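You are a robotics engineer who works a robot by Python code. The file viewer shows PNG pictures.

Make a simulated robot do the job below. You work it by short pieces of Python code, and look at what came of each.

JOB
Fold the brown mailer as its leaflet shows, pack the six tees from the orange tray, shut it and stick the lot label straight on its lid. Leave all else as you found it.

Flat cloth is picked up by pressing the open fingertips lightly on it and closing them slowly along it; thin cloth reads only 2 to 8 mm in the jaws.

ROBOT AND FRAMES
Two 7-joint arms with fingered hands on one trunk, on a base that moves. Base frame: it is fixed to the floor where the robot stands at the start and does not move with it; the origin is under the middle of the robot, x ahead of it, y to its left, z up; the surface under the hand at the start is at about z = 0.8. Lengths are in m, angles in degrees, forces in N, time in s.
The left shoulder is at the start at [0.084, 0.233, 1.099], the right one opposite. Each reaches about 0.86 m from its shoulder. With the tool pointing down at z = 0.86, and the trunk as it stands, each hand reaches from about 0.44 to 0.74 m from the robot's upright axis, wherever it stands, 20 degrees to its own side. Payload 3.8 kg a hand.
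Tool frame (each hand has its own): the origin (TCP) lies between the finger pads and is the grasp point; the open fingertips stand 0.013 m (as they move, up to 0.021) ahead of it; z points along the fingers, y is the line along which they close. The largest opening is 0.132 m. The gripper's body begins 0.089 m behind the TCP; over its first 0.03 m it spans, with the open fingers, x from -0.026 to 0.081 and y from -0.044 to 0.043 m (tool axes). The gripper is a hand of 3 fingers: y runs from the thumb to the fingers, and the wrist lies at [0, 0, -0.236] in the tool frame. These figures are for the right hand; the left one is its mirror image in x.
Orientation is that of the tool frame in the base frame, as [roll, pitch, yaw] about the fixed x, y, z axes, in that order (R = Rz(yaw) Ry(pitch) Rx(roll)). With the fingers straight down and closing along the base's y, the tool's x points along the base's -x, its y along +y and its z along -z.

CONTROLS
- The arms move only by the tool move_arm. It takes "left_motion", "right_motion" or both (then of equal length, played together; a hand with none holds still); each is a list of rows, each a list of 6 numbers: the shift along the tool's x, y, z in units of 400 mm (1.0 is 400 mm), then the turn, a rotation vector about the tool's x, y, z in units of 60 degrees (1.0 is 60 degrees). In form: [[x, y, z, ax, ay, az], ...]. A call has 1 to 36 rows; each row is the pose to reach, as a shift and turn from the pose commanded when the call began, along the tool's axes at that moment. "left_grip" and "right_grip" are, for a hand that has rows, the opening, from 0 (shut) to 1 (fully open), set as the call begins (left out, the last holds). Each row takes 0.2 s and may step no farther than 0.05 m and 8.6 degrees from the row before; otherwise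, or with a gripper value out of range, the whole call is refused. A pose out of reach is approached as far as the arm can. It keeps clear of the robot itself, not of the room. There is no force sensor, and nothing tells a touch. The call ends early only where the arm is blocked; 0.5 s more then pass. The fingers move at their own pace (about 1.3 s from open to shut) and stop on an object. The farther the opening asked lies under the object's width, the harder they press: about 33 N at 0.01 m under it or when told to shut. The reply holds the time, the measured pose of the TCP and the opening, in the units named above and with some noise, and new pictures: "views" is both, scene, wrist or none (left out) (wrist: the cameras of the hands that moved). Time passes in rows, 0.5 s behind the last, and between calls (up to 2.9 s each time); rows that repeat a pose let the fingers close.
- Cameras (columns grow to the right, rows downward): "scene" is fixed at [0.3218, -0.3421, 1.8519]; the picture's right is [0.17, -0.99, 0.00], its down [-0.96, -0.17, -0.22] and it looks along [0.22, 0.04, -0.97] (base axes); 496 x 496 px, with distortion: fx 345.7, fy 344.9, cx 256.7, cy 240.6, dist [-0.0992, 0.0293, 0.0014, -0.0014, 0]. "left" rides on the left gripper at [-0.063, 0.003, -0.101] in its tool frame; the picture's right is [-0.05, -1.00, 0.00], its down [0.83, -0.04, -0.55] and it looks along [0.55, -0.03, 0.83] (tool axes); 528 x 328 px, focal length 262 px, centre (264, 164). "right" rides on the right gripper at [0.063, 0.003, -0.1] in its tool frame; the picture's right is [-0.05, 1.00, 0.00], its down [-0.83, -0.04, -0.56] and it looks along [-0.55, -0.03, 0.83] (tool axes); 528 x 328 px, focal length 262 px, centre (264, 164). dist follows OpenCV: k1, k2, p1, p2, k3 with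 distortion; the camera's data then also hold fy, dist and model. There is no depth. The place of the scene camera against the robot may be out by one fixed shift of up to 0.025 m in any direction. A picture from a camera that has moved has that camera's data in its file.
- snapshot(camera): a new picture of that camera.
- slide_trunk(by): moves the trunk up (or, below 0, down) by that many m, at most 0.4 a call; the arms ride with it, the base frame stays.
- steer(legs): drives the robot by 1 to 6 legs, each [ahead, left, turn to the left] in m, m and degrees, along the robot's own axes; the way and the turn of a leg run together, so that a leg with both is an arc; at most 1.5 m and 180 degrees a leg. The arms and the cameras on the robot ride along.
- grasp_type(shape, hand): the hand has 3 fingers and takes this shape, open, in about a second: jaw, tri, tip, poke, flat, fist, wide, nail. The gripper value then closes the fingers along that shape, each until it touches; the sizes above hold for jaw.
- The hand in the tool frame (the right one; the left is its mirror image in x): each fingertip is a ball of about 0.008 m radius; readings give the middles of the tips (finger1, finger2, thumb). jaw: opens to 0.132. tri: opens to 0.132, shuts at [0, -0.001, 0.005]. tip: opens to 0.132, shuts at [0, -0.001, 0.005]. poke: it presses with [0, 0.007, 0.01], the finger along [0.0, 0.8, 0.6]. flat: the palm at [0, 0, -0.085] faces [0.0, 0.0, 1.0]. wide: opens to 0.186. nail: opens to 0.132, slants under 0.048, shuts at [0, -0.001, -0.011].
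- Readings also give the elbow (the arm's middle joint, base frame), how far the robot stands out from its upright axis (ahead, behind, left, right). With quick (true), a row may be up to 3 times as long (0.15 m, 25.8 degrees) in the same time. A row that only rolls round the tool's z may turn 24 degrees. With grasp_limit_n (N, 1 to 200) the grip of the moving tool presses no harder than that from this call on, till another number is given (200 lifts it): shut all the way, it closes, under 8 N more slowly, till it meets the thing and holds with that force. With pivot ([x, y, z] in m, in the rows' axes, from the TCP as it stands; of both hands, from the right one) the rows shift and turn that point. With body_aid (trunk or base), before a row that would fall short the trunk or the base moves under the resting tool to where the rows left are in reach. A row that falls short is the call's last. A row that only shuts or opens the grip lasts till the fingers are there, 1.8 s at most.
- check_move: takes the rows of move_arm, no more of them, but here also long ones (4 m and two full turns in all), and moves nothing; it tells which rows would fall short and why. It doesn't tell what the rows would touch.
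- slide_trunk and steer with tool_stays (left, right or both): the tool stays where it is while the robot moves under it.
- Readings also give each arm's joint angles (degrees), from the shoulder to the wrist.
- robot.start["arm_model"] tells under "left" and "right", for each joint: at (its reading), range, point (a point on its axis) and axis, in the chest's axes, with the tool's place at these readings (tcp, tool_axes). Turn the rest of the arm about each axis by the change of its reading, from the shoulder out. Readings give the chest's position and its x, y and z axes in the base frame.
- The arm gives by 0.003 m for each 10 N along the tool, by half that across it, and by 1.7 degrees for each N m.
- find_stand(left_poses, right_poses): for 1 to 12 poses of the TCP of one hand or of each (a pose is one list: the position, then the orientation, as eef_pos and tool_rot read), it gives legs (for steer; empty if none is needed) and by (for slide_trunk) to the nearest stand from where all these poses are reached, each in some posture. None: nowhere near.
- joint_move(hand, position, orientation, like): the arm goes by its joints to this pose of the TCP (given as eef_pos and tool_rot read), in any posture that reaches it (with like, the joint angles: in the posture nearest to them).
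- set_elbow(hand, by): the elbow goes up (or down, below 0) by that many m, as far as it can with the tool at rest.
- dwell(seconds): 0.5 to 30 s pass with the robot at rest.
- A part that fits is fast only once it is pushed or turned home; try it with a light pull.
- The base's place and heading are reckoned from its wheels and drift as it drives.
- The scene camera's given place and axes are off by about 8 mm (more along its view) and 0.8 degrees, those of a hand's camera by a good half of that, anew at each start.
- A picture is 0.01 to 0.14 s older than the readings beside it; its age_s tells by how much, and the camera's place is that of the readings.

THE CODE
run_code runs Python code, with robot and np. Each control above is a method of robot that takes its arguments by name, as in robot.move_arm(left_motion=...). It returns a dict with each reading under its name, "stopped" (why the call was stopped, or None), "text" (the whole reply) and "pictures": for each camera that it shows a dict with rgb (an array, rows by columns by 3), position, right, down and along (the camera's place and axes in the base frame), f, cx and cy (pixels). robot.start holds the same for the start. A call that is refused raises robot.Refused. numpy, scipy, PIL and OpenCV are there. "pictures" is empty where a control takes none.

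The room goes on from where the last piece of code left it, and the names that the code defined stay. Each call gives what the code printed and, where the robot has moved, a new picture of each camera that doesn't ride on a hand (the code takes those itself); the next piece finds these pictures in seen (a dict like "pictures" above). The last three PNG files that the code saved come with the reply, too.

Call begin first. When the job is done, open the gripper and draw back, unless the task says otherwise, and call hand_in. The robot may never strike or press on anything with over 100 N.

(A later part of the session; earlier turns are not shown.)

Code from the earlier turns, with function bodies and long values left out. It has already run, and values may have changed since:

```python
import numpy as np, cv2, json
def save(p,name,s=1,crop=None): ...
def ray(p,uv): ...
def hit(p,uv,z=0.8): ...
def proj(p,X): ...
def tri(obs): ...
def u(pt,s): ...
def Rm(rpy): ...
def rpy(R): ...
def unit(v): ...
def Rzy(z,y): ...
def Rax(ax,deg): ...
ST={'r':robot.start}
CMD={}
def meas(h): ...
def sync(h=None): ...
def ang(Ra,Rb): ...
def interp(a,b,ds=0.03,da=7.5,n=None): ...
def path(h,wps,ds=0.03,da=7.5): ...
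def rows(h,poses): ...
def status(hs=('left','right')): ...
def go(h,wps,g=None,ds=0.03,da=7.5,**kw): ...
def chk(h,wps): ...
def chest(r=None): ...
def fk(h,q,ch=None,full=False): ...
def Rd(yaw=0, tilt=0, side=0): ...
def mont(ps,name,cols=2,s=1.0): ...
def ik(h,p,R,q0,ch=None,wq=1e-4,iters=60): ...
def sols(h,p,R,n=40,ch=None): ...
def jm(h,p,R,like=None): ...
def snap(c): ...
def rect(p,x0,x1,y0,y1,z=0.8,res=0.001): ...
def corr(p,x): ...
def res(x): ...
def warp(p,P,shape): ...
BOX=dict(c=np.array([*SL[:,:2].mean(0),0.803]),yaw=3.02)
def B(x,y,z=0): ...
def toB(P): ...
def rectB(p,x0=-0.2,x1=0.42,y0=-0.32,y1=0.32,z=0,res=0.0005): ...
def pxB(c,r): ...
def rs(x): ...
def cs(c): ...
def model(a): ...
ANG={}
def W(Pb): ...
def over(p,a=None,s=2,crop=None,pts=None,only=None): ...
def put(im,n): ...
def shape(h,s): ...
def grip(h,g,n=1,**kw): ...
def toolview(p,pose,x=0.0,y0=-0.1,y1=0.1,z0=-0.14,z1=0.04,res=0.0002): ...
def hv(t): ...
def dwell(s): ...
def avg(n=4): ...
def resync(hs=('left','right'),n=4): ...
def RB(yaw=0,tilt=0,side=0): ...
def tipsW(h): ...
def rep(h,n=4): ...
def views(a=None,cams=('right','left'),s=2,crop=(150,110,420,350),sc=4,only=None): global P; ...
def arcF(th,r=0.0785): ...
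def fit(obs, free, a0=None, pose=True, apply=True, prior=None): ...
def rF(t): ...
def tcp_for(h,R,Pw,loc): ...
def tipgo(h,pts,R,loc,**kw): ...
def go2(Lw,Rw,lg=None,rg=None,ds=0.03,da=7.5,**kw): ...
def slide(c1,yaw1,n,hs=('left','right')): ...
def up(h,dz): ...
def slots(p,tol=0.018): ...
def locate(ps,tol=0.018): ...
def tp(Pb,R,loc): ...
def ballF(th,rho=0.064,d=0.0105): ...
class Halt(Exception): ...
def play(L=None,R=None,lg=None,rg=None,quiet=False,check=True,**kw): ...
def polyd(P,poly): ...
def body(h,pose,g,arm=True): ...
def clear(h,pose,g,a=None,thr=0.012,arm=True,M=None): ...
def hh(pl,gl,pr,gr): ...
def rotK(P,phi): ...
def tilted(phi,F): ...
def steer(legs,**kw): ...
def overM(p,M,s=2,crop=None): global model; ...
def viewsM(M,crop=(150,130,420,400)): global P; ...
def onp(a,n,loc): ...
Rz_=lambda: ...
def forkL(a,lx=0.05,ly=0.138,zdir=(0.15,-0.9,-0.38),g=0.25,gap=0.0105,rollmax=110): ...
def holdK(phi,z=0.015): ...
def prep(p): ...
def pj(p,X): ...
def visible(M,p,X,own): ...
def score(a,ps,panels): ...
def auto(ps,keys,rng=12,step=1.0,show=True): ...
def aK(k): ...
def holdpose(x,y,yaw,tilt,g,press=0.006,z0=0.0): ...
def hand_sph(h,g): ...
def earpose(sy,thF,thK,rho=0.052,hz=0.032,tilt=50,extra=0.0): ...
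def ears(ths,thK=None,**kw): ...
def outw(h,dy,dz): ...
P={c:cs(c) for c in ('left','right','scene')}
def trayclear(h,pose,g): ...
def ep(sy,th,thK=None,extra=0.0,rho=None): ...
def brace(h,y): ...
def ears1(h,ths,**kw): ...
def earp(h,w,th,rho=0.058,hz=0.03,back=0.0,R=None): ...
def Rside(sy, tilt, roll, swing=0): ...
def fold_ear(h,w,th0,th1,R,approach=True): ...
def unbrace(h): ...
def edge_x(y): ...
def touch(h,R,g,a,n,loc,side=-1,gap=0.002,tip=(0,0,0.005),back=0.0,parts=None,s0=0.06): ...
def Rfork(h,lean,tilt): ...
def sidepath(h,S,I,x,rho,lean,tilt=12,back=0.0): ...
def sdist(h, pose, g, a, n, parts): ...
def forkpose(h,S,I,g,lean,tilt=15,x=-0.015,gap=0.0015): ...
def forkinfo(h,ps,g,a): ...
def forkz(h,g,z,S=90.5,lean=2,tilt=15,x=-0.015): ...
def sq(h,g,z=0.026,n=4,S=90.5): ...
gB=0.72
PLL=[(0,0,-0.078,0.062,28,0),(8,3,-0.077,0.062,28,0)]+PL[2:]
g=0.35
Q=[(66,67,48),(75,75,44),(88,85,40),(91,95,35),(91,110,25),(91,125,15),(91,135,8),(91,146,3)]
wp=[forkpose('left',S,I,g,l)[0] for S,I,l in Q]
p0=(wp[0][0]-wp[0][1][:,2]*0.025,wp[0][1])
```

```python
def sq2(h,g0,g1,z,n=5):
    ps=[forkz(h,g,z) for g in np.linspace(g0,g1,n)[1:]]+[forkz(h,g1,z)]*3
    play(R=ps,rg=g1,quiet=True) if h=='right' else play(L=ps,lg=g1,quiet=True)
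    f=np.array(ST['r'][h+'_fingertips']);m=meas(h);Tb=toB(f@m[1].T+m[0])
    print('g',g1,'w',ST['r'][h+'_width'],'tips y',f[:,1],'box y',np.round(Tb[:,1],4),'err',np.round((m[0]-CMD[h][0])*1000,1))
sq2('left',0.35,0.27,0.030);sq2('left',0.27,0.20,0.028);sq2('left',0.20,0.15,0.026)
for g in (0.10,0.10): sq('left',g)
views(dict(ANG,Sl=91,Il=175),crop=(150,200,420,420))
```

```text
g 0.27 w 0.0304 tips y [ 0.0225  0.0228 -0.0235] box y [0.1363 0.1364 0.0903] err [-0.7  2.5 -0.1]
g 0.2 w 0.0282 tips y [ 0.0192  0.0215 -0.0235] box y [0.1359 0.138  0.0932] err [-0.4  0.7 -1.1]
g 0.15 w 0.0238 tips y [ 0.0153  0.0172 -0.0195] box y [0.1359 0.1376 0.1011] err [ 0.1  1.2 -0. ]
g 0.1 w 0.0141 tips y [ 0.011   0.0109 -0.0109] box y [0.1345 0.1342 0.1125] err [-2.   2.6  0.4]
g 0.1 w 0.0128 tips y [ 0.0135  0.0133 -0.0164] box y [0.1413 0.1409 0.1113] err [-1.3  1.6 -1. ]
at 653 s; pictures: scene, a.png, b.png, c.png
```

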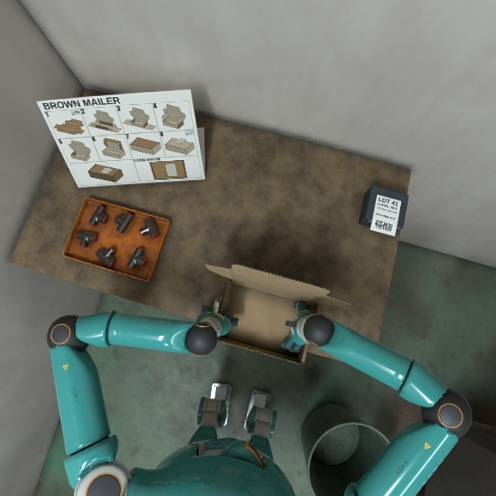

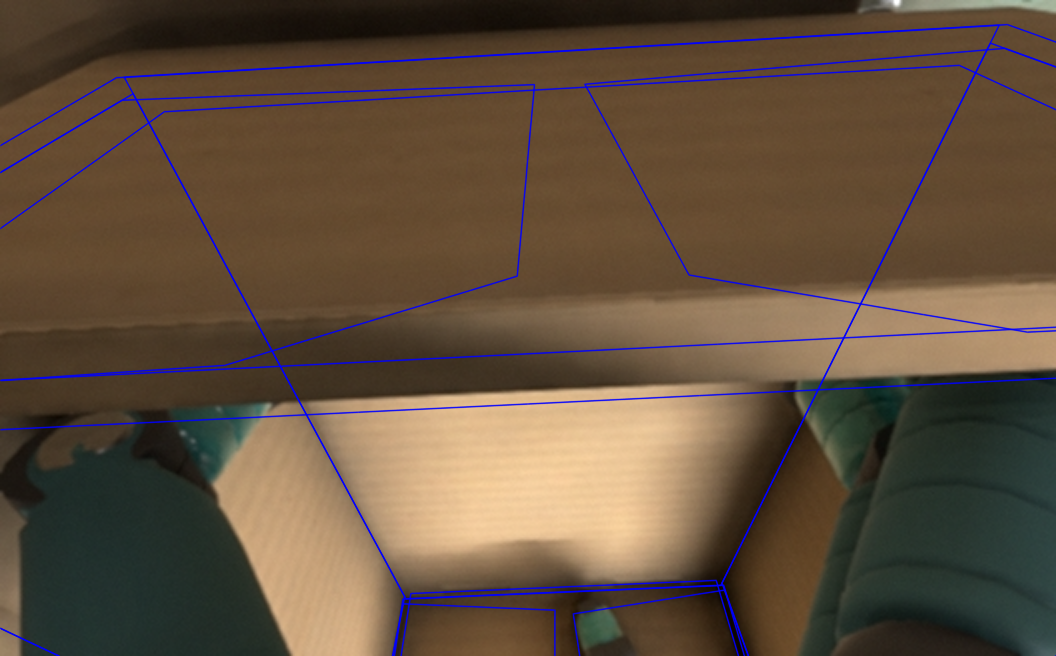

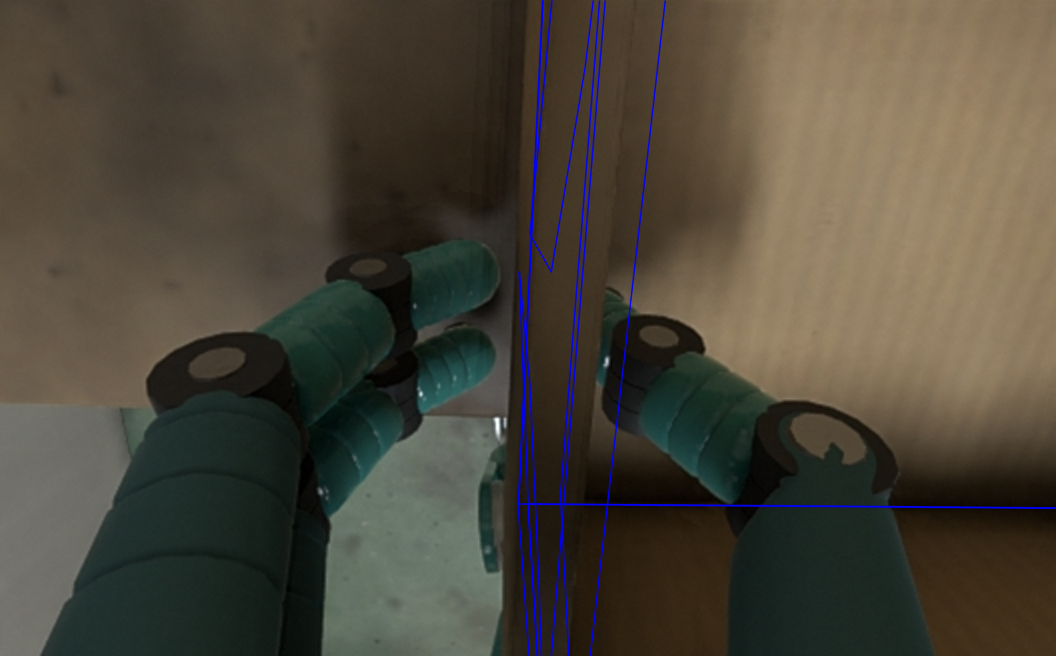

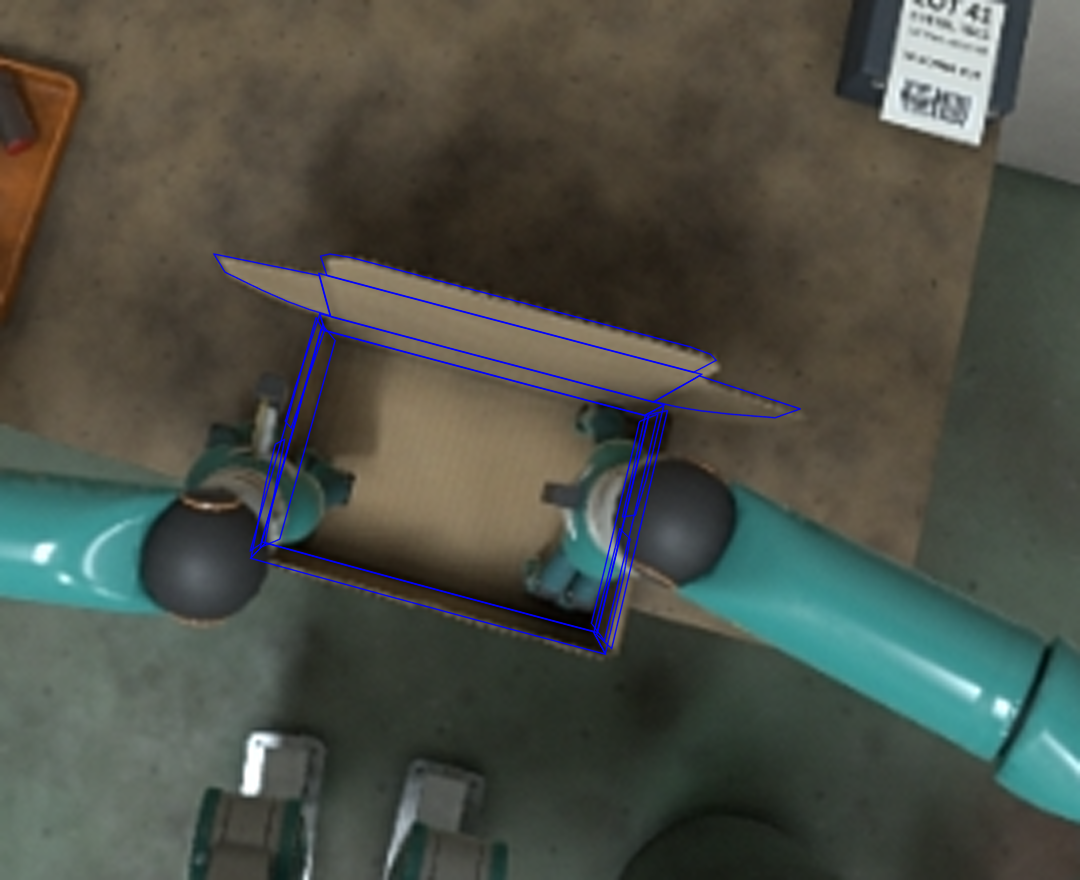

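```python
ps=(B(-0.015,0.1228,0.026),CMD['left'][1])
play(L=[ps]*5,lg=0.0);print(ST['r']['left_fingertips'])
ANG.update(Sl=90,Il=180,Fl=90,Kl=90)
go('right',[(CMD['right'][0]+np.array([0,0,0.012]),CMD['right'][1])],ds=0.006,quiet=True)
go('right',[(CMD['right'][0]+np.array([0,0,0.005]),CMD['right'][1])],g=0.5,quiet=True)
go('right',[(CMD['right'][0]+np.array([0,0,0.10]),CMD['right'][1]),(CMD['right'][0]+np.array([-0.01,-0.12,0.14]),CMD['right'][1])])
d=Rz_()@np.array([0.085,0,0])
go('left',[(CMD['left'][0]+d,CMD['left'][1])],ds=0.01)
BOX['c']=BOX['c']+d
grip('left',0.3,4)
go('left',[(CMD['left'][0]+np.array([0,0,0.09]),CMD['left'][1]),(CMD['left'][0]+np.array([-0.04,0.03,0.16]),CMD['left'][1])])
views(ANG,crop=(150,170,420,390))
```

```text
left pos [ 0.3127 -0.2628  0.8278] rpy [-178.4, 14.7, 176.1] err mm [-0.1  2.3 -1.2] deg 0.6 w 0.0082 q [93.0, 55.9, -69.1, 122.0, -112.4, 85.6, -7.3] elb [0.2063, 0.0432, 1.0667]
[[-0.0115, 0.0094, 0.0049], [0.011, 0.0089, 0.0043], [-0.0006, -0.0112, 0.0022]]
right pos [ 0.3067 -0.5888  0.9673] rpy [178.4, 9.1, -94.4] err mm [-0.2  1.  -0.7] deg 0.5 w 0.0658 q [119.9, 85.9, -84.4, 113.2, -67.0, 80.7, 56.6] elb [0.1088, -0.8468, 1.2037]
left pos [ 0.3981 -0.27    0.8272] rpy [-178.2, 14.7, 175.9] err mm [ 0.5  1.7 -1.8] deg 0.4 w 0.008 q [95.4, 50.9, -68.5, 102.9, -110.2, 82.1, -20.9] elb [0.2196, 0.0169, 1.0631]
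left g 0.3 w 0.039 [[-0.0122, 0.0268, 0.005], [0.0122, 0.0276, 0.0049], [0.0, -0.0292, 0.0043]]
left pos [ 0.3572 -0.2405  0.9883] rpy [-178.0, 14.8, 176.2] err mm [-0.4  1.2 -0.7] deg 0.3 w 0.039 q [108.2, 61.4, -58.6, 111.8, -91.9, 95.3, -19.6] elb [0.2038, 0.0478, 1.1515]
at 664 s; pictures: scene, a.png, b.png, c.png
```

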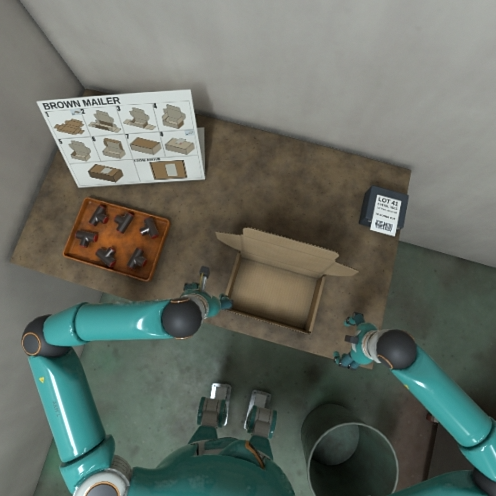

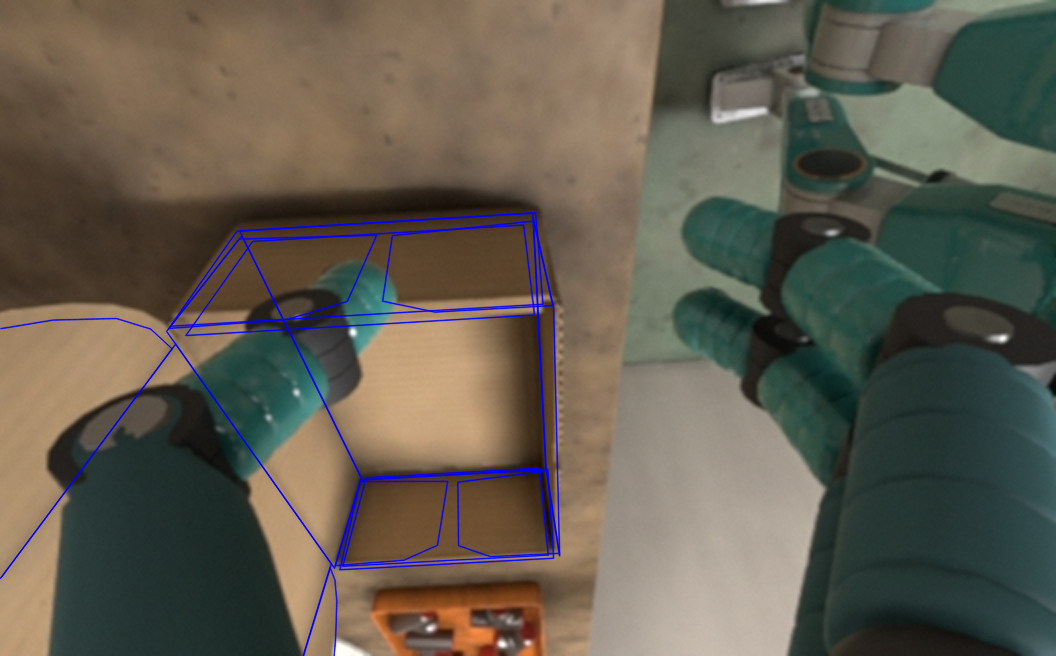

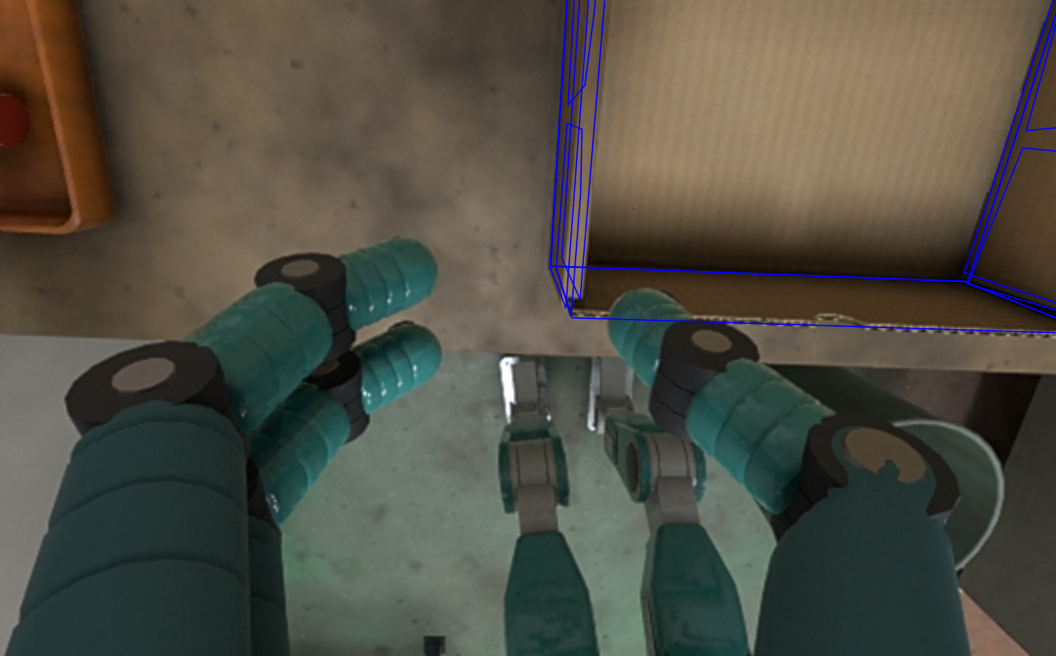

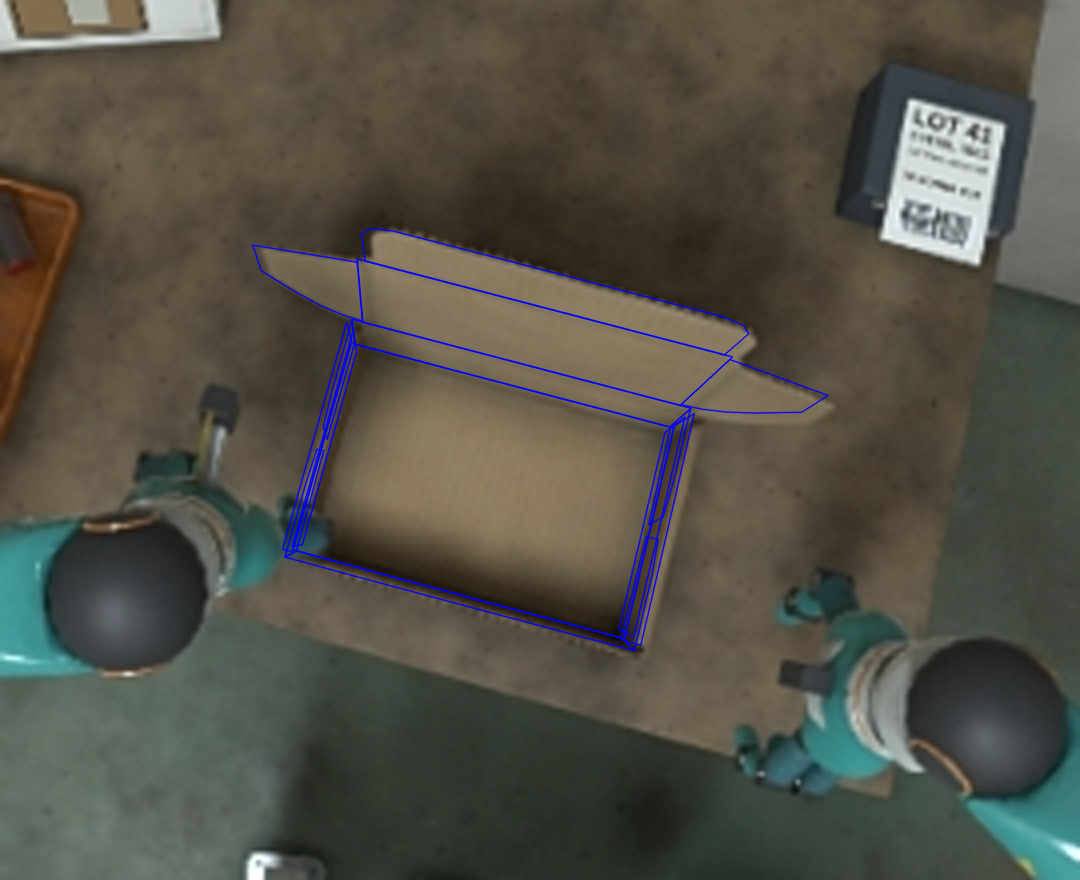

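```python
S_=P['scene'];us=lambda pt,c=(150,170),s=4: u(pt,s)+np.array(c)
obs=[(S_,us((256,247)),'Dl',5),(S_,us((834,406)),'Dr',5),(S_,us((639,654)),'F',3),(S_,us((288,558)),'F',2),
(P['right'],u((560,350),2),'F',(2,3)),(P['right'],u((561,500),2),'F',(2,3)),(P['right'],u((400,313),2),'Ir',(0,3)),
(P['left'],u((700,318),2),'F',(2,3)),(P['left'],u((1000,329),2),'F',(2,3)),(P['left'],u((594,100),2),'Il',(0,3))]
fit(obs,['F','K'])
save(S_,'a.png',8,(55,185,185,295))
r=ST['r'];print({k:v for k,v in r.items() if k not in('pictures','text')})
```

```text
{'F': np.float64(60.2), 'K': np.float64(95.9)} box [ 0.4332 -0.3998  0.803 ] -4.9 res [-0.1  0.4 -1.  -0.7 -1.5  0.2 -0.3  0.3  0.5  0.6  3.1 -0.2 -0.4 -3.1]
{'stopped': None, 'clock': 664.3, 'left_eef_pos': [0.3572, -0.2405, 0.9883], 'left_tool_rot': [-178.0, 14.8, 176.2], 'left_width': 0.039, 'left_shape': 'jaw', 'left_fingertips': [[-0.0122, 0.0268, 0.005], [0.0122, 0.0276, 0.0049], [0.0, -0.0292, 0.0043]], 'left_joint angles': [108.2, 61.4, -58.6, 111.8, -91.9, 95.3, -19.6], 'left_elbow': [0.2038, 0.0478, 1.1515], 'right_eef_pos': [0.3066, -0.5886, 0.9671], 'right_tool_rot': [178.4, 9.0, -94.5], 'right_width': 0.0658, 'right_shape': 'jaw', 'right_fingertips': [[0.0125, 0.0414, 0.0048], [-0.0121, 0.0408, 0.0049], [-0.0001, -0.0414, 0.0035]], 'right_joint angles': [119.9, 85.8, -84.4, 113.2, -67.0, 80.8, 56.8], 'right_elbow': [0.1093, -0.8466, 1.2037], "left joints allow a turn about the tool's z of": [150.0, -190.0], 'trunk travel left (down, up)': [-0.399, 0.083], 'robot x, y, heading': [-0.1519, -0.3608, -0.1], 'stands out': [0.561, 0.28, 0.472, 0.562], 'chest position': [-0.1148, -0.3595, 1.0999], 'chest axes': [[0.9139, 0.0019, -0.4059], [-0.0022, 1.0, 0.0], [0.4059, 0.0009, 0.9139]]}
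at 664 s; pictures: a.png
```

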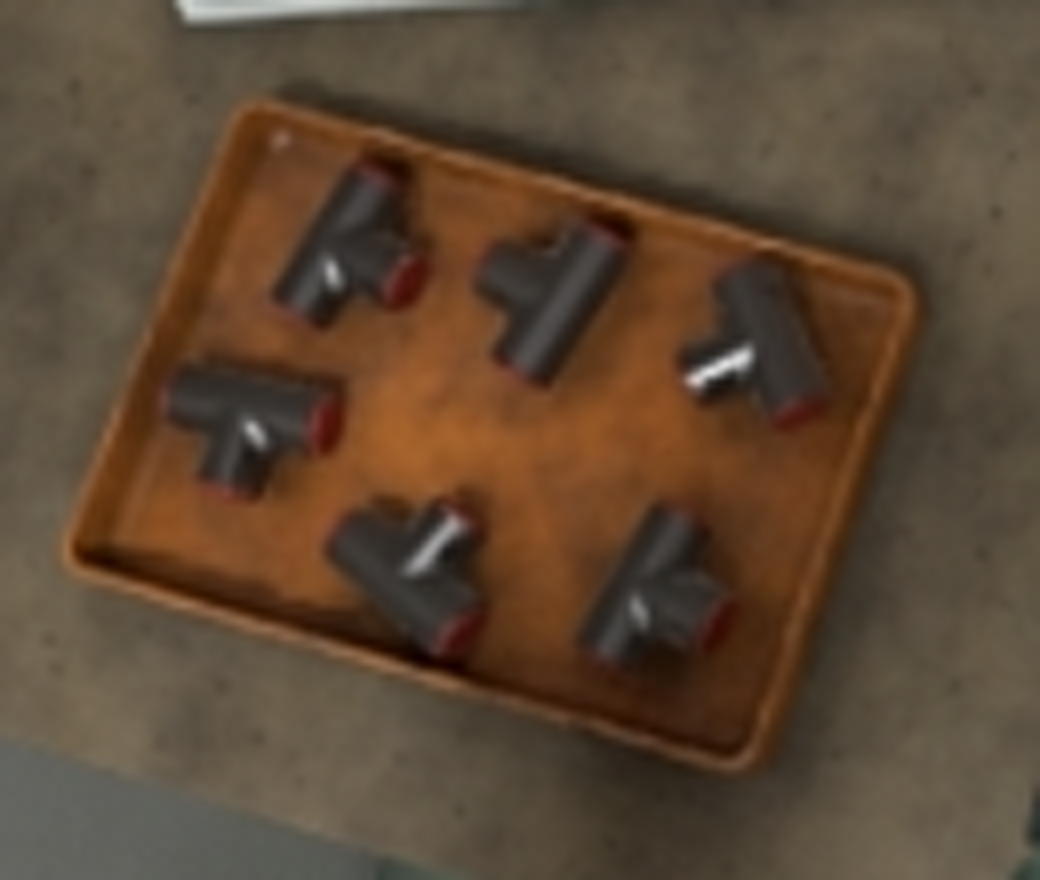

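```python
ANG.update(F=85.5,K=86.5)
fit(obs,[])
im=rect(S_,0.33,0.63,-0.09,0.29,z=0.817,res=0.0004)
put(im,'a.png');print(im.shape)
for bx,by in ((-0.152,-0.361),(-0.1,-0.25),(-0.06,-0.22),(-0.03,-0.2)):
    sh=np.array([bx+0.037,by+0.233,1.10])
    print(bx,by,[round(np.linalg.norm(np.array([*q,1.056])-sh),3) for q in ((0.55,0.19),(0.40,0.02),(0.38,-0.45),(0.44,-0.45),(0.38,-0.33))])
```

```text
{} box [ 0.4021 -0.3971  0.803 ] -5.11 res [ 0.3 -0.8 -0.7 -1.4 -1.  -0.1 -0.5 -0.5  1.   1.3  3.2 -1.5 -1.8 -3.1]
(750, 950, 3)
-0.152 -0.361 [np.float64(0.738), np.float64(0.538), np.float64(0.592), np.float64(0.643), np.float64(0.536)]
-0.1 -0.25 [np.float64(0.649), np.float64(0.467), np.float64(0.621), np.float64(0.665), np.float64(0.544)]
-0.06 -0.22 [np.float64(0.601), np.float64(0.425), np.float64(0.615), np.float64(0.656), np.float64(0.531)]
-0.03 -0.2 [np.float64(0.567), np.float64(0.396), np.float64(0.612), np.float64(0.65), np.float64(0.522)]
at 664 s; pictures: a.png
```

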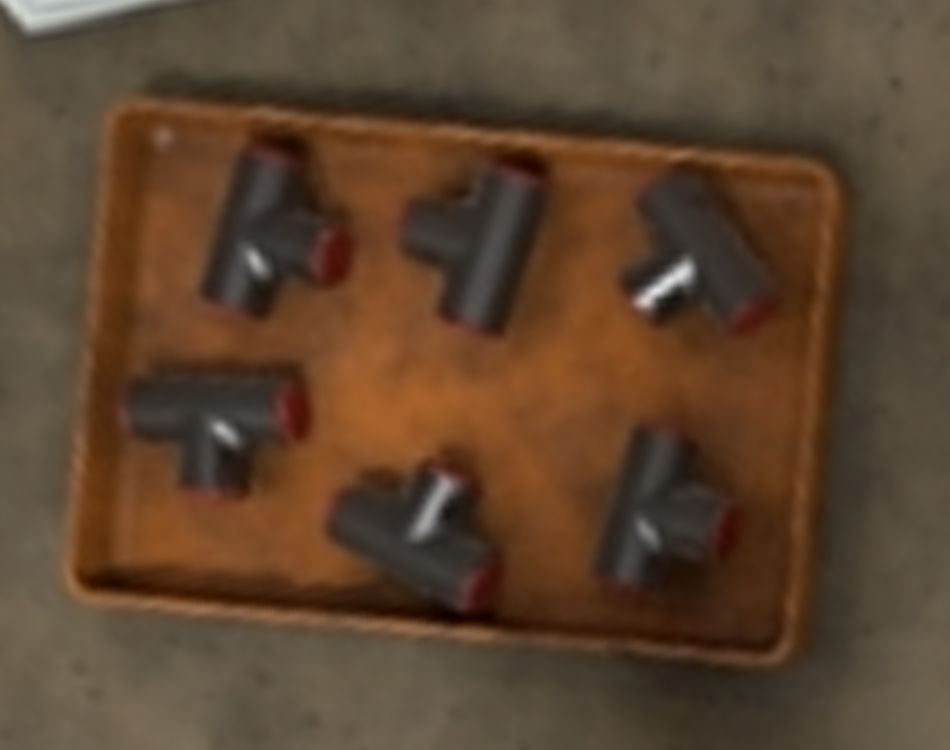

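```python
def rp(c,r_): return np.array([0.63-r_*0.0004,0.29-c*0.0004])
TE={1:((278,150),(232,308),(333,257)),2:((515,168),(472,328),(410,225)),3:((668,182),(752,315),(640,300)),4:((128,405),(293,408),(215,492)),5:((338,510),(482,585),(447,468)),6:((664,435),(626,588),(724,532))}
TEE={}
for k,(A,B_,C) in TE.items():
    A,B_,C=rp(*A),rp(*B_),rp(*C);c=(A+B_)/2;d=unit(B_-A);n=np.array([-d[1],d[0]]);n*=np.sign(n@(C-c))
    TEE[k]=[c,np.degrees(np.arctan2(n[1],n[0]))];print(k,np.round(c,4),round(TEE[k][1],1),round(np.linalg.norm(B_-A),4),round(n@(C-c),4))
go2([(np.array([0.31,-0.08,1.0]),Rd(0,0))],[(np.array([0.27,-0.70,1.0]),CMD['right'][1])],0.6,0.5)
steer([[0.117,0.10,0]],tool_stays='right')
status()
p=cs('left');save(p,'a.png',2)
```

```text
1 [0.5384 0.188 ] -106.2 0.0658 0.0331
2 [0.5308 0.0926] 75.0 0.0663 0.0346
3 [0.5306 0.006 ] 122.3 0.0629 0.0347
4 [0.4674 0.2058] 179.0 0.066 0.0342
5 [0.411 0.126] -27.5 0.0649 0.035
6 [0.4254 0.032 ] -103.9 0.0631 0.0326
left pos [ 0.3102 -0.0811  0.9997] rpy [-179.9, -0.2, -179.8] err mm [ 0.2 -1.1 -0.3] deg 0.3 w 0.0787 q [100.4, 82.8, -54.0, 109.9, -75.7, 102.6, -36.2] elb [0.117, 0.1343, 1.1666]
right pos [ 0.27   -0.6984  0.9978] rpy [178.4, 9.0, -94.5] err mm [ 0.   1.6 -2.2] deg 0.5 w 0.0658 q [117.6, 103.3, -81.7, 113.3, -63.5, 88.2, 40.9] elb [0.0202, -0.8892, 1.2064]
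steer None [-0.0327, -0.2607, 0.2] [0.547, 0.28, 0.561, 0.612]
left pos [0.4253 0.0194 0.9999] rpy [-179.9, -0.2, -179.6] err mm [ 0.  0. -0.] deg 0.0 w 0.0787 q [101.0, 82.9, -53.7, 109.9, -75.4, 103.1, -36.0] elb [0.2296, 0.234, 1.1643]
right pos [ 0.2699 -0.6991  0.999 ] rpy [178.4, 9.0, -94.3] err mm [-0.4 -0.3 -0.1] deg 0.0 w 0.0658 q [119.8, 130.7, -84.9, 121.8, -62.0, 94.5, 23.2] elb [-0.0139, -0.8018, 1.1887]
at 672 s; pictures: scene, a.png
```

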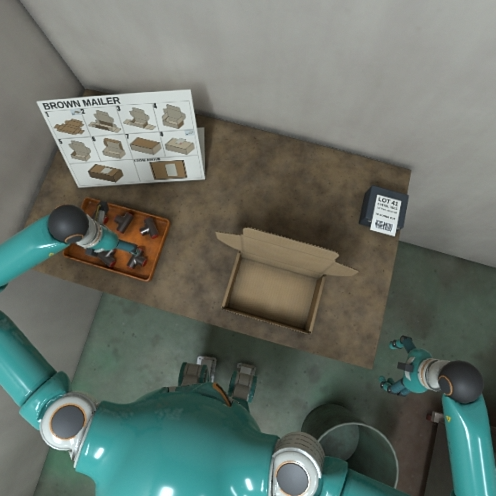

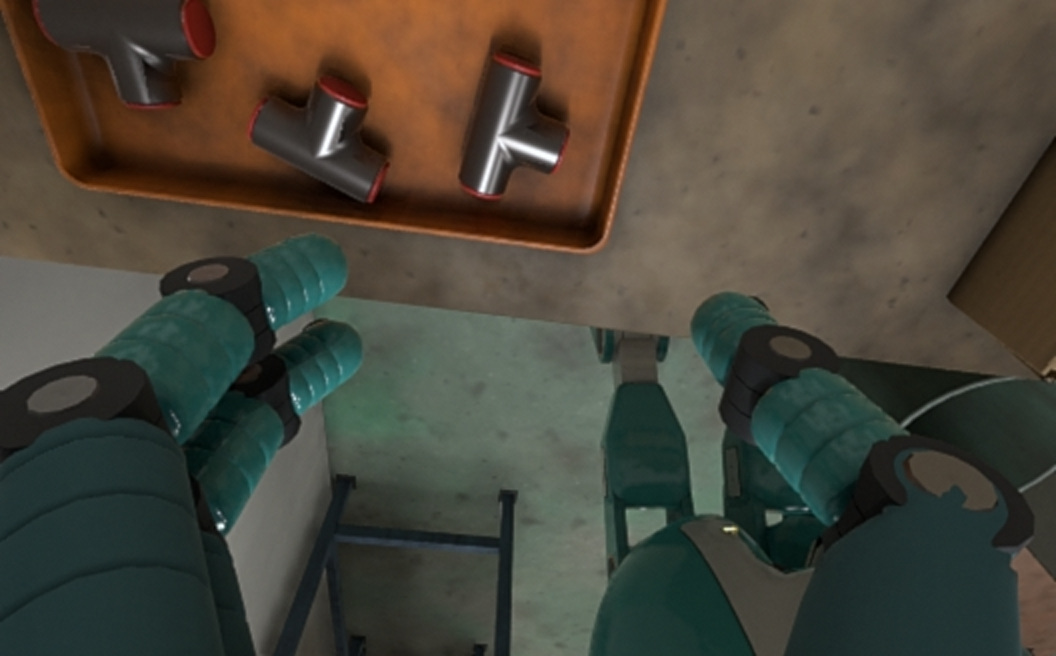

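```python
p1=cs('left')
go('left',[(np.array([0.50,0.10,0.94]),Rd(-5,25))],g=0.9)
p2=cs('left')
TR,TL,TB,TZ=0.013,0.033,0.034,0.8165
def teepts(c,a,z=None):
    z=TZ if z is None else z
    n=np.array([np.cos(np.radians(a)),np.sin(np.radians(a)),0]);d=np.array([-n[1],n[0],0]);c=np.r_[c[:2],z];U=np.array([0,0,1.]);th=np.linspace(0,2*np.pi,25)[:,None]
    return [c+d*TL+TR*(n*np.cos(th)+U*np.sin(th)),c-d*TL+TR*(n*np.cos(th)+U*np.sin(th)),c+n*TB+TR*(d*np.cos(th)+U*np.sin(th))]
def overT(p,T=None,s=2,z=None):
    im=cv2.resize(p['rgb'],None,fx=s,fy=s,interpolation=cv2.INTER_CUBIC)
    for k,(c,a) in (T or TEE).items():
        for L in teepts(c,a,z):
            if ((L-p['position'])@p['along']).min()<0.02: continue
            q=(proj(p,L)+0.5)*s-0.5;cv2.polylines(im,[np.round(q*16).astype(np.int32)],False,(0,255,255),1,cv2.LINE_AA,4)
    return im
put(overT(p1),'a.png');put(overT(p2),'b.png')
```

```text
left pos [0.4996 0.1003 0.9395] rpy [-179.8, 25.1, 174.9] err mm [-0.4  0.3 -0.5] deg 0.3 w 0.1199 q [82.3, 98.1, -53.1, 114.8, -94.3, 67.3, -52.4] elb [0.1518, 0.2757, 1.1594]
at 674 s; pictures: scene, a.png, b.png
```

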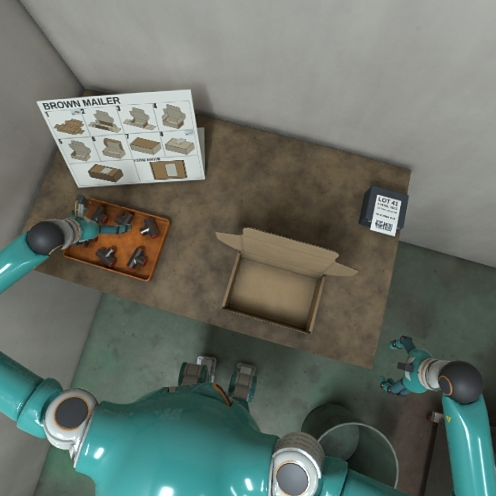

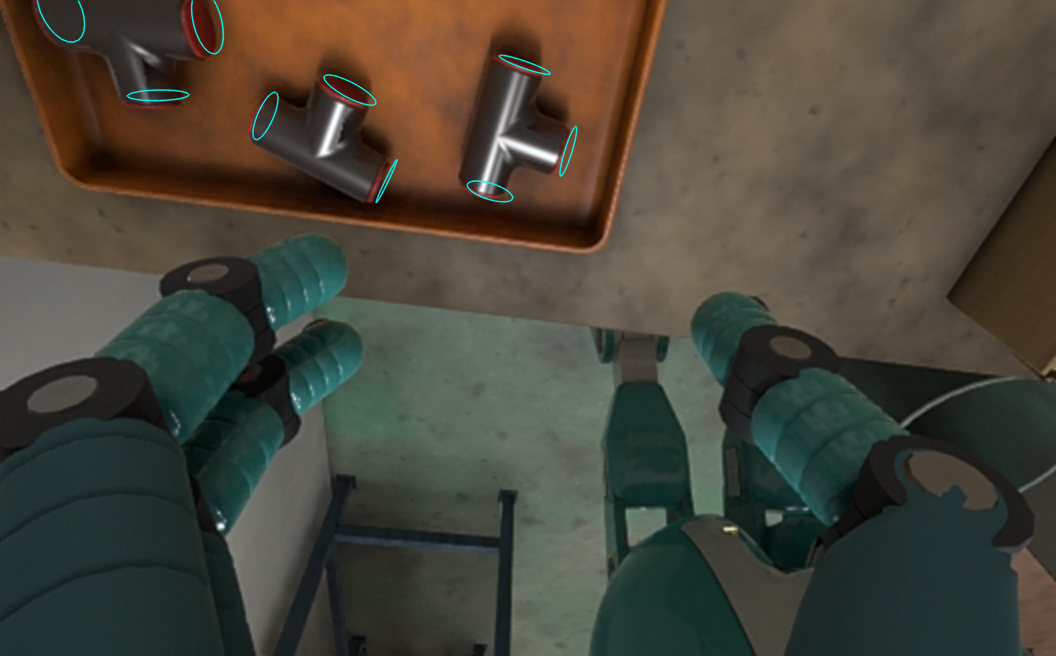

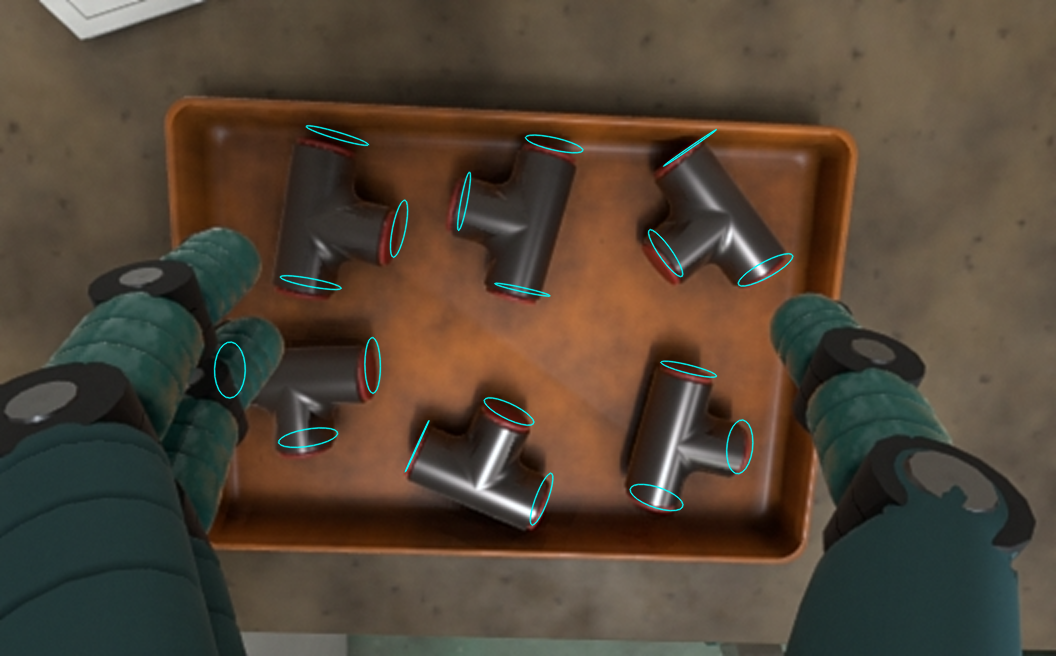

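```python
for a_,b_ in (((518,63),(683,373)),((483,190),(653,502)),((562,148),(735,450)),((259,119),(417,452)),((379,183),(539,503)),((343,91),(505,415)),((599,247),(798,556))):
    X,e=tri([(p1,u(a_,2)),(p2,u(b_,2))]);print(np.round(X,4),np.round(e,4))
CL={1:((327,145),(303,291),(388,235)),2:((549,148),(513,295),(455,207)),3:((681,156),(761,274),(661,258)),5:((417,452),(539,503),(505,415)),6:((683,373),(653,502),(735,450))}
old={k:list(v) for k,v in TEE.items()}
for k,pts in CL.items():
    A,B_,C=[hit(p2,u(q,2),TZ)[0,:2] for q in pts];c=(A+B_)/2;d=unit(B_-A);n=np.array([-d[1],d[0]]);n*=np.sign(n@(C-c))
    TEE[k]=[c,np.degrees(np.arctan2(n[1],n[0]))];print(k,np.round(c,4),round(TEE[k][1],1),round(np.linalg.norm(B_-A),4),round(n@(C-c),4),np.round(c-old[k][0],4))
E,C=[hit(p2,u(q,2),TZ)[0,:2] for q in ((368,370),(303,447))];print(E,C)
for q in ((190,99),(835,129),(854,160),(806,540),(780,559),(215,547),(166,125)): print(q,np.round(hit(p2,u(q,2),0.83)[0],4))
```

```text
[0.4575 0.0276 0.8213] [0.001 0.001]
[0.396  0.0434 0.8256] [0.0007 0.0007]
[0.4192 0.0031 0.8229] [0.0012 0.0012]
[0.4276 0.1528 0.829 ] [0.0001 0.0001]
[0.3978 0.0981 0.8258] [0.0003 0.0003]
[0.4415 0.1118 0.8234] [0.0001 0.0001]
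[ 0.3714 -0.0211  0.8369] [0.0009 0.0009]
1 [0.5345 0.1925] -105.4 0.0658 0.0331 [-0.0039  0.0045]
2 [0.5287 0.0958] 73.4 0.0674 0.0347 [-0.0021  0.0032]
3 [0.5278 0.0085] 124.5 0.066 0.0331 [-0.0028  0.0025]
5 [0.4081 0.1266] -27.2 0.0648 0.0342 [-0.0029  0.0006]
6 [0.4229 0.0339] -103.0 0.0665 0.0339 [-0.0025  0.0019]
[0.4644 0.1751] [0.4284 0.2095]
(190, 99) [0.5837 0.2326 0.83  ]
(835, 129) [ 0.5613 -0.0341  0.83  ]
(854, 160) [ 0.5482 -0.0428  0.83  ]
(806, 540) [ 0.374  -0.0283  0.83  ]
(780, 559) [ 0.3649 -0.016   0.83  ]
(215, 547) [0.3872 0.2492 0.83  ]
(166, 125) [0.5741 0.2437 0.83  ]
at 674 s; pictures: none, as the robot has not moved
```

```python
TZ=0.820
for k,pts in CL.items():
    A,B_,C=[hit(p2,u(q,2),TZ)[0,:2] for q in pts];c=(A+B_)/2;d=unit(B_-A);n=np.array([-d[1],d[0]]);n*=np.sign(n@(C-c))
    TEE[k]=[c,np.degrees(np.arctan2(n[1],n[0]))]
TEE[4]=[np.array([0.4635,0.2075]),178.0]
RZ=0.835
rim=[hit(p2,u(q,2),RZ)[0] for q in ((190,99),(835,129),(854,160),(806,540),(780,559),(215,547))]
def inter(a,b,c,d):
    t=np.linalg.solve(np.array([b[:2]-a[:2],c[:2]-d[:2]]).T,c[:2]-a[:2]);return a+(b-a)*t[0]
BR_=inter(rim[0],rim[1],rim[2],rim[3]);FR_=inter(rim[2],rim[3],rim[4],rim[5]);ey=unit(rim[0]-rim[1]+rim[5]-rim[4])
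RIM=np.array([FR_+ey*0.282,FR_,BR_,BR_+ey*0.282]);print(np.round(RIM,4))
def segd(P,a,b):
    e=b-a;t=np.clip((P-a)@e/(e@e),0,1);return np.linalg.norm(P-a-t[:,None]*e,axis=1)
def cyld(P,a,b,r):
    e=unit(b-a);L=np.linalg.norm(b-a);t=(P-a)@e;rad=np.linalg.norm(P-a-t[:,None]*e,axis=1)-r;ax=np.maximum(-t,t-L)
    return np.where((rad<0)&(ax<0),np.maximum(rad,ax),np.hypot(np.maximum(rad,0),np.maximum(ax,0)))
def teed(P,c,a,z):
    n=np.array([np.cos(np.radians(a)),np.sin(np.radians(a)),0]);d=np.array([-n[1],n[0],0]);c=np.r_[c[:2],z]
    return np.minimum(cyld(P,c-d*TL,c+d*TL,TR),cyld(P,c,c+n*TB,TR))
def tclear(h,pose,g,T,z=None,rimc=True):
    C,r,t=body(h,pose,g,False);o={}
    for k,(c,a) in T.items():
        d=teed(C,c,a,TZ if z is None else z)-r;i=np.argmin(d)
        if d[i]<0.012:o[k]=(int(round(d[i]*1000)),t[i])
    if rimc:
        cen=RIM.mean(0);best=(9,'')
        for i in range(4):
            a,b=RIM[i],RIM[(i+1)%4];n=unit(np.cross([0,0,1],b-a));n*=np.sign(n@(cen-a))
            d=polyd(C,np.array([a+n*.003,b+n*.003,b+n*.009-[0,0,.03],a+n*.009-[0,0,.03]]))-r-0.001;j=np.argmin(d);best=min(best,(d[j],t[j]))
        o['rim']=(int(round(best[0]*1000)),best[1])
    return o
def wrap(a,lo=-170): return (a-lo)%360+lo
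def tgrasp(k,dz=0,off=0.0,z=0.8215):
    c,a=TEE[k];n=np.array([np.cos(np.radians(a)),np.sin(np.radians(a))])
    return (np.r_[c+n*(0.0105+off),z+dz],Rd(wrap(a+90),0))
for k in TEE:
    ps=tgrasp(k);print(k,round(wrap(TEE[k][1]+90)),tclear('left',ps,0.46,TEE))
    print('   ',chk('left',[(CMD['left'][0]+[0,0,0.01],Rd(wrap(TEE[k][1]+90)/2,0)),tgrasp(k,0.1),ps]).split('\n')[0][:300])
SL={'bR':(0.004,-0.071,90),'bM':(0.004,0,90),'bL':(0.004,0.071,90),'fM':(-0.008,0,0),'fR':(-0.010,-0.062,90),'fL':(-0.010,0.062,90)}
for k,(x,y,yw) in SL.items():
    ps=(B(x,y,0.017),RB(yw));print(k,clear('left',ps,0.42,thr=0.015),chk('left',[(B(-0.05,0.2,0.17),RB(yw)),(B(x,y,0.15),RB(yw)),ps]).split('\n')[0][:200])
```

```text
[[ 0.391   0.2564  0.835 ]
 [ 0.3673 -0.0246  0.835 ]
 [ 0.5595 -0.0406  0.835 ]
 [ 0.5832  0.2404  0.835 ]]
1 -15 {1: (7, 'f3'), 2: (3, 't3'), 'rim': (-6, 'f2')}
    every row is in reach
2 163 {1: (3, 't3'), 2: (7, 'f3'), 3: (4, 'f2'), 'rim': (16, 't3')}
    every row is in reach
3 -146 {3: (7, 'f3'), 'rim': (-8, 'f3')}
    left hand would fall short: row 6, 7 (row 6: joint 7 at its end (1 is at the shoulder); short by 0.028 m and 23.0 degrees; another posture of the arm reaches the last pose; with body_aid the robot looks for a place from which the rows are in reach)
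4 -92 {1: (-10, 'f3'), 4: (7, 'f3'), 'rim': (7, 't2')}
    every row is in reach
5 63 {5: (7, 'f3'), 'rim': (-8, 'f3')}
    every row is in reach
6 -13 {6: (7, 'f3'), 'rim': (-4, 't2')}
    every row is in reach
bR {'base': (4, 'f3'), 'K': (11, 't1'), 'table': (7, 'f3')} every row is in reach
bM {'base': (4, 'f3'), 'K': (11, 't1'), 'table': (7, 'f3')} every row is in reach
bL {'base': (4, 'f3'), 'K': (11, 't1'), 'table': (7, 'f3')} every row is in reach
fM {'base': (4, 'f3'), 'D': (-3, 'cam'), 'table': (7, 'f3')} every row is in reach
fR {'base': (4, 'f3'), 'F': (5, 'f1'), 'table': (7, 'f3')} every row is in reach
fL {'base': (4, 'f3'), 'F': (5, 'f1'), 'table': (7, 'f3')} every row is in reach
at 674 s; pictures: scene
```

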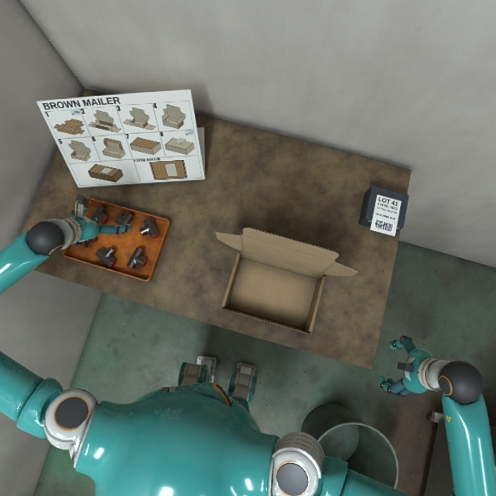

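```python
def tgrasp(k,dz=0,off=0.0,lat=0.0,lean=0.0,z=0.8225,lo=-170):
    c,a=TEE[k];n=np.array([np.cos(np.radians(a)),np.sin(np.radians(a))]);d=np.array([-n[1],n[0]])
    return (np.r_[c+n*(0.0105+off)+d*lat,z+abs(np.sin(np.radians(lean)))*0.03+dz],Rd(wrap(a+90,lo),0,lean))
def tcl(h,pose,g,T):
    o=tclear(h,pose,g,T);return o
import itertools
order=[2,6,1,4,5,3];left_=dict(TEE);GR={}
for k in order:
    best=None
    for off,lat,lean in itertools.product(np.arange(-0.007,0.0071,0.001),(-0.006,-0.003,0,0.003,0.006),(-6,0,6)):
        o=tclear('left',tgrasp(k,0,off,lat,lean),0.46,left_)
        m=min(min(v[0] for v in o.values()),5)-0.1*abs(lat)*1000-0.12*abs(lean)-0.05*abs(off)*1000
        if best is None or m>best[0]:best=(m,round(off,4),lat,lean,o)
    print(k,best);GR[k]=best[1:4];left_.pop(k)
```

```text
2 (np.float64(4.7), np.float64(0.0), -0.003, 0, {1: (6, 't3'), 2: (7, 'f3'), 3: (6, 'f2'), 'rim': (13, 't3')})
6 (np.float64(3.08), np.float64(-0.004), 0, -6, {5: (10, 'f2'), 6: (4, 't3'), 'rim': (4, 't3')})
1 (np.float64(2.08), np.float64(0.004), 0, 6, {1: (3, 'f3'), 'rim': (3, 'f2')})
4 (np.float64(5.0), np.float64(0.0), 0, 0, {4: (7, 'f3'), 'rim': (7, 't2')})
5 (np.float64(-3.9000000000000004), np.float64(-0.006), -0.006, 0, {5: (2, 't3'), 'rim': (-3, 'f3')})
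3 (np.float64(-1.6700000000000002), np.float64(0.007), 0.006, 6, {3: (0, 'f3'), 'rim': (0, 'f2')})
at 674 s; pictures: none, as the robot has not moved
```

```python
def yawpath(p0,y0,p1,y1,n=None):
    n=n or max(1,int(np.ceil(abs(y1-y0)/60)))
    return [(p0+(p1-p0)*i/n,Rd(y0+(y1-y0)*i/n,0)) for i in range(1,n+1)]
YAW={'left':-5}
def tgo(p,yaw,g=None,R=None):
    wp=yawpath(CMD['left'][0],YAW['left'],np.array(p),yaw)
    if R is not None: wp[-1]=(wp[-1][0],R)
    go('left',wp,g=g,ds=0.04,da=8,quiet=True);YAW['left']=yaw
def hover(k,dz=0.045,lo=-170):
    ps=tgrasp(k,dz,*GR[k],lo=lo);yw=wrap(TEE[k][1]+90,lo)
    tgo(np.r_[ps[0][:2],0.93],yw,0.46,ps[1]);go('left',[ps]);p=cs('left');put(overT(p),'a.png');return p
ph=hover(2)
```

```text
left pos [0.535  0.1067 0.8676] rpy [179.8, 0.1, -16.7] err mm [0.6 1.6 0.1] deg 0.2 w 0.0602 q [89.8, 74.4, -61.1, 81.7, -89.3, 89.8, 101.4] elb [0.2575, 0.2214, 1.1023]
at 680 s; pictures: scene, a.png
```

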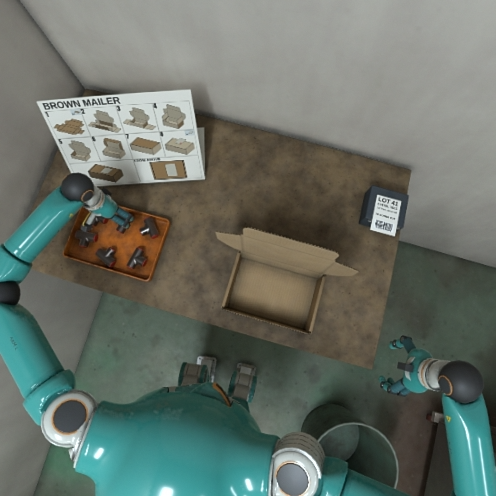

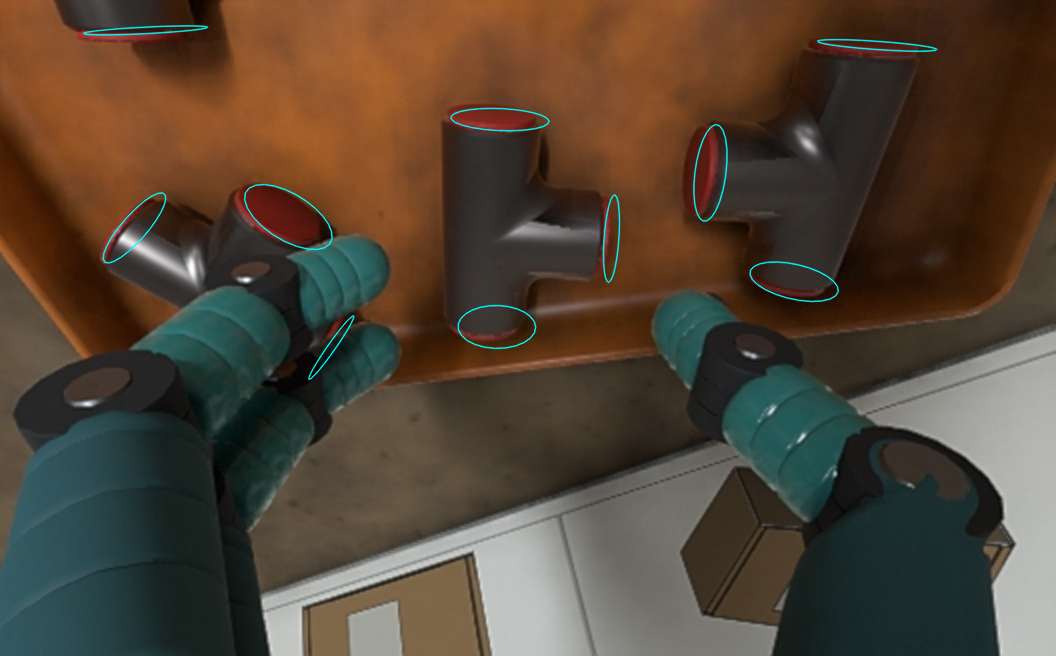

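```python
for a_,b_ in (((491,117),(513,295)),((604,236),(455,207)),((700,170),(388,235)),((280,213),(661,258))):
    X,e=tri([(ph,u(a_,2)),(p2,u(b_,2))]);print(np.round(X,4),np.round(e,4))
def pick(k,doff=0.0,dlat=0.0,lo=-170):
    off,lat,lean=GR[k]
    go('left',[tgrasp(k,0,off+doff,lat+dlat,lean,lo=lo)],ds=0.012)
    ps=tgrasp(k,0,doff,lat+dlat,0,lo=lo)
    if lean or abs(off)>0.002:
        ps=tgrasp(k,0,(off+doff)*0.8,lat+dlat,0,lo=lo);go('left',[ps],ds=0.004,da=3,quiet=True)
    grip('left',0.2,5,grasp_limit_n=20)
    go('left',[(CMD['left'][0]+[0,0,0.02],CMD['left'][1])],ds=0.01,quiet=True)
    go('left',[(np.r_[CMD['left'][0][:2],0.93],CMD['left'][1])])
    p=cs('left');save(p,'a.png',2);return p
pp=pick(2,-0.002)
```

```text
[0.4963 0.1044 0.8211] [0.0011 0.0011]
[0.5367 0.1279 0.8211] [0.0011 0.0011]
[0.5264 0.1596 0.8131] [0.0017 0.0017]
[0.5088 0.0353 0.817 ] [0.0019 0.0019]
left pos [0.5335 0.1029 0.8229] rpy [179.8, 0.1, -16.6] err mm [-0.3 -0.3  0.4] deg 0.2 w 0.0602 q [85.9, 72.7, -62.2, 81.4, -91.4, 85.1, 101.6] elb [0.2599, 0.2214, 1.0865]
left g 0.2 w 0.0426 [[-0.0118, 0.0292, 0.0047], [0.0118, 0.0306, 0.0047], [-0.0001, -0.0296, 0.0043]]
left pos [0.5343 0.104  0.9313] rpy [179.8, 0.0, -16.6] err mm [0.5 0.8 1.3] deg 0.2 w 0.0426 q [95.3, 75.5, -58.5, 81.0, -87.4, 97.4, 101.4] elb [0.2581, 0.2197, 1.1276]
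at 685 s; pictures: scene, a.png
```

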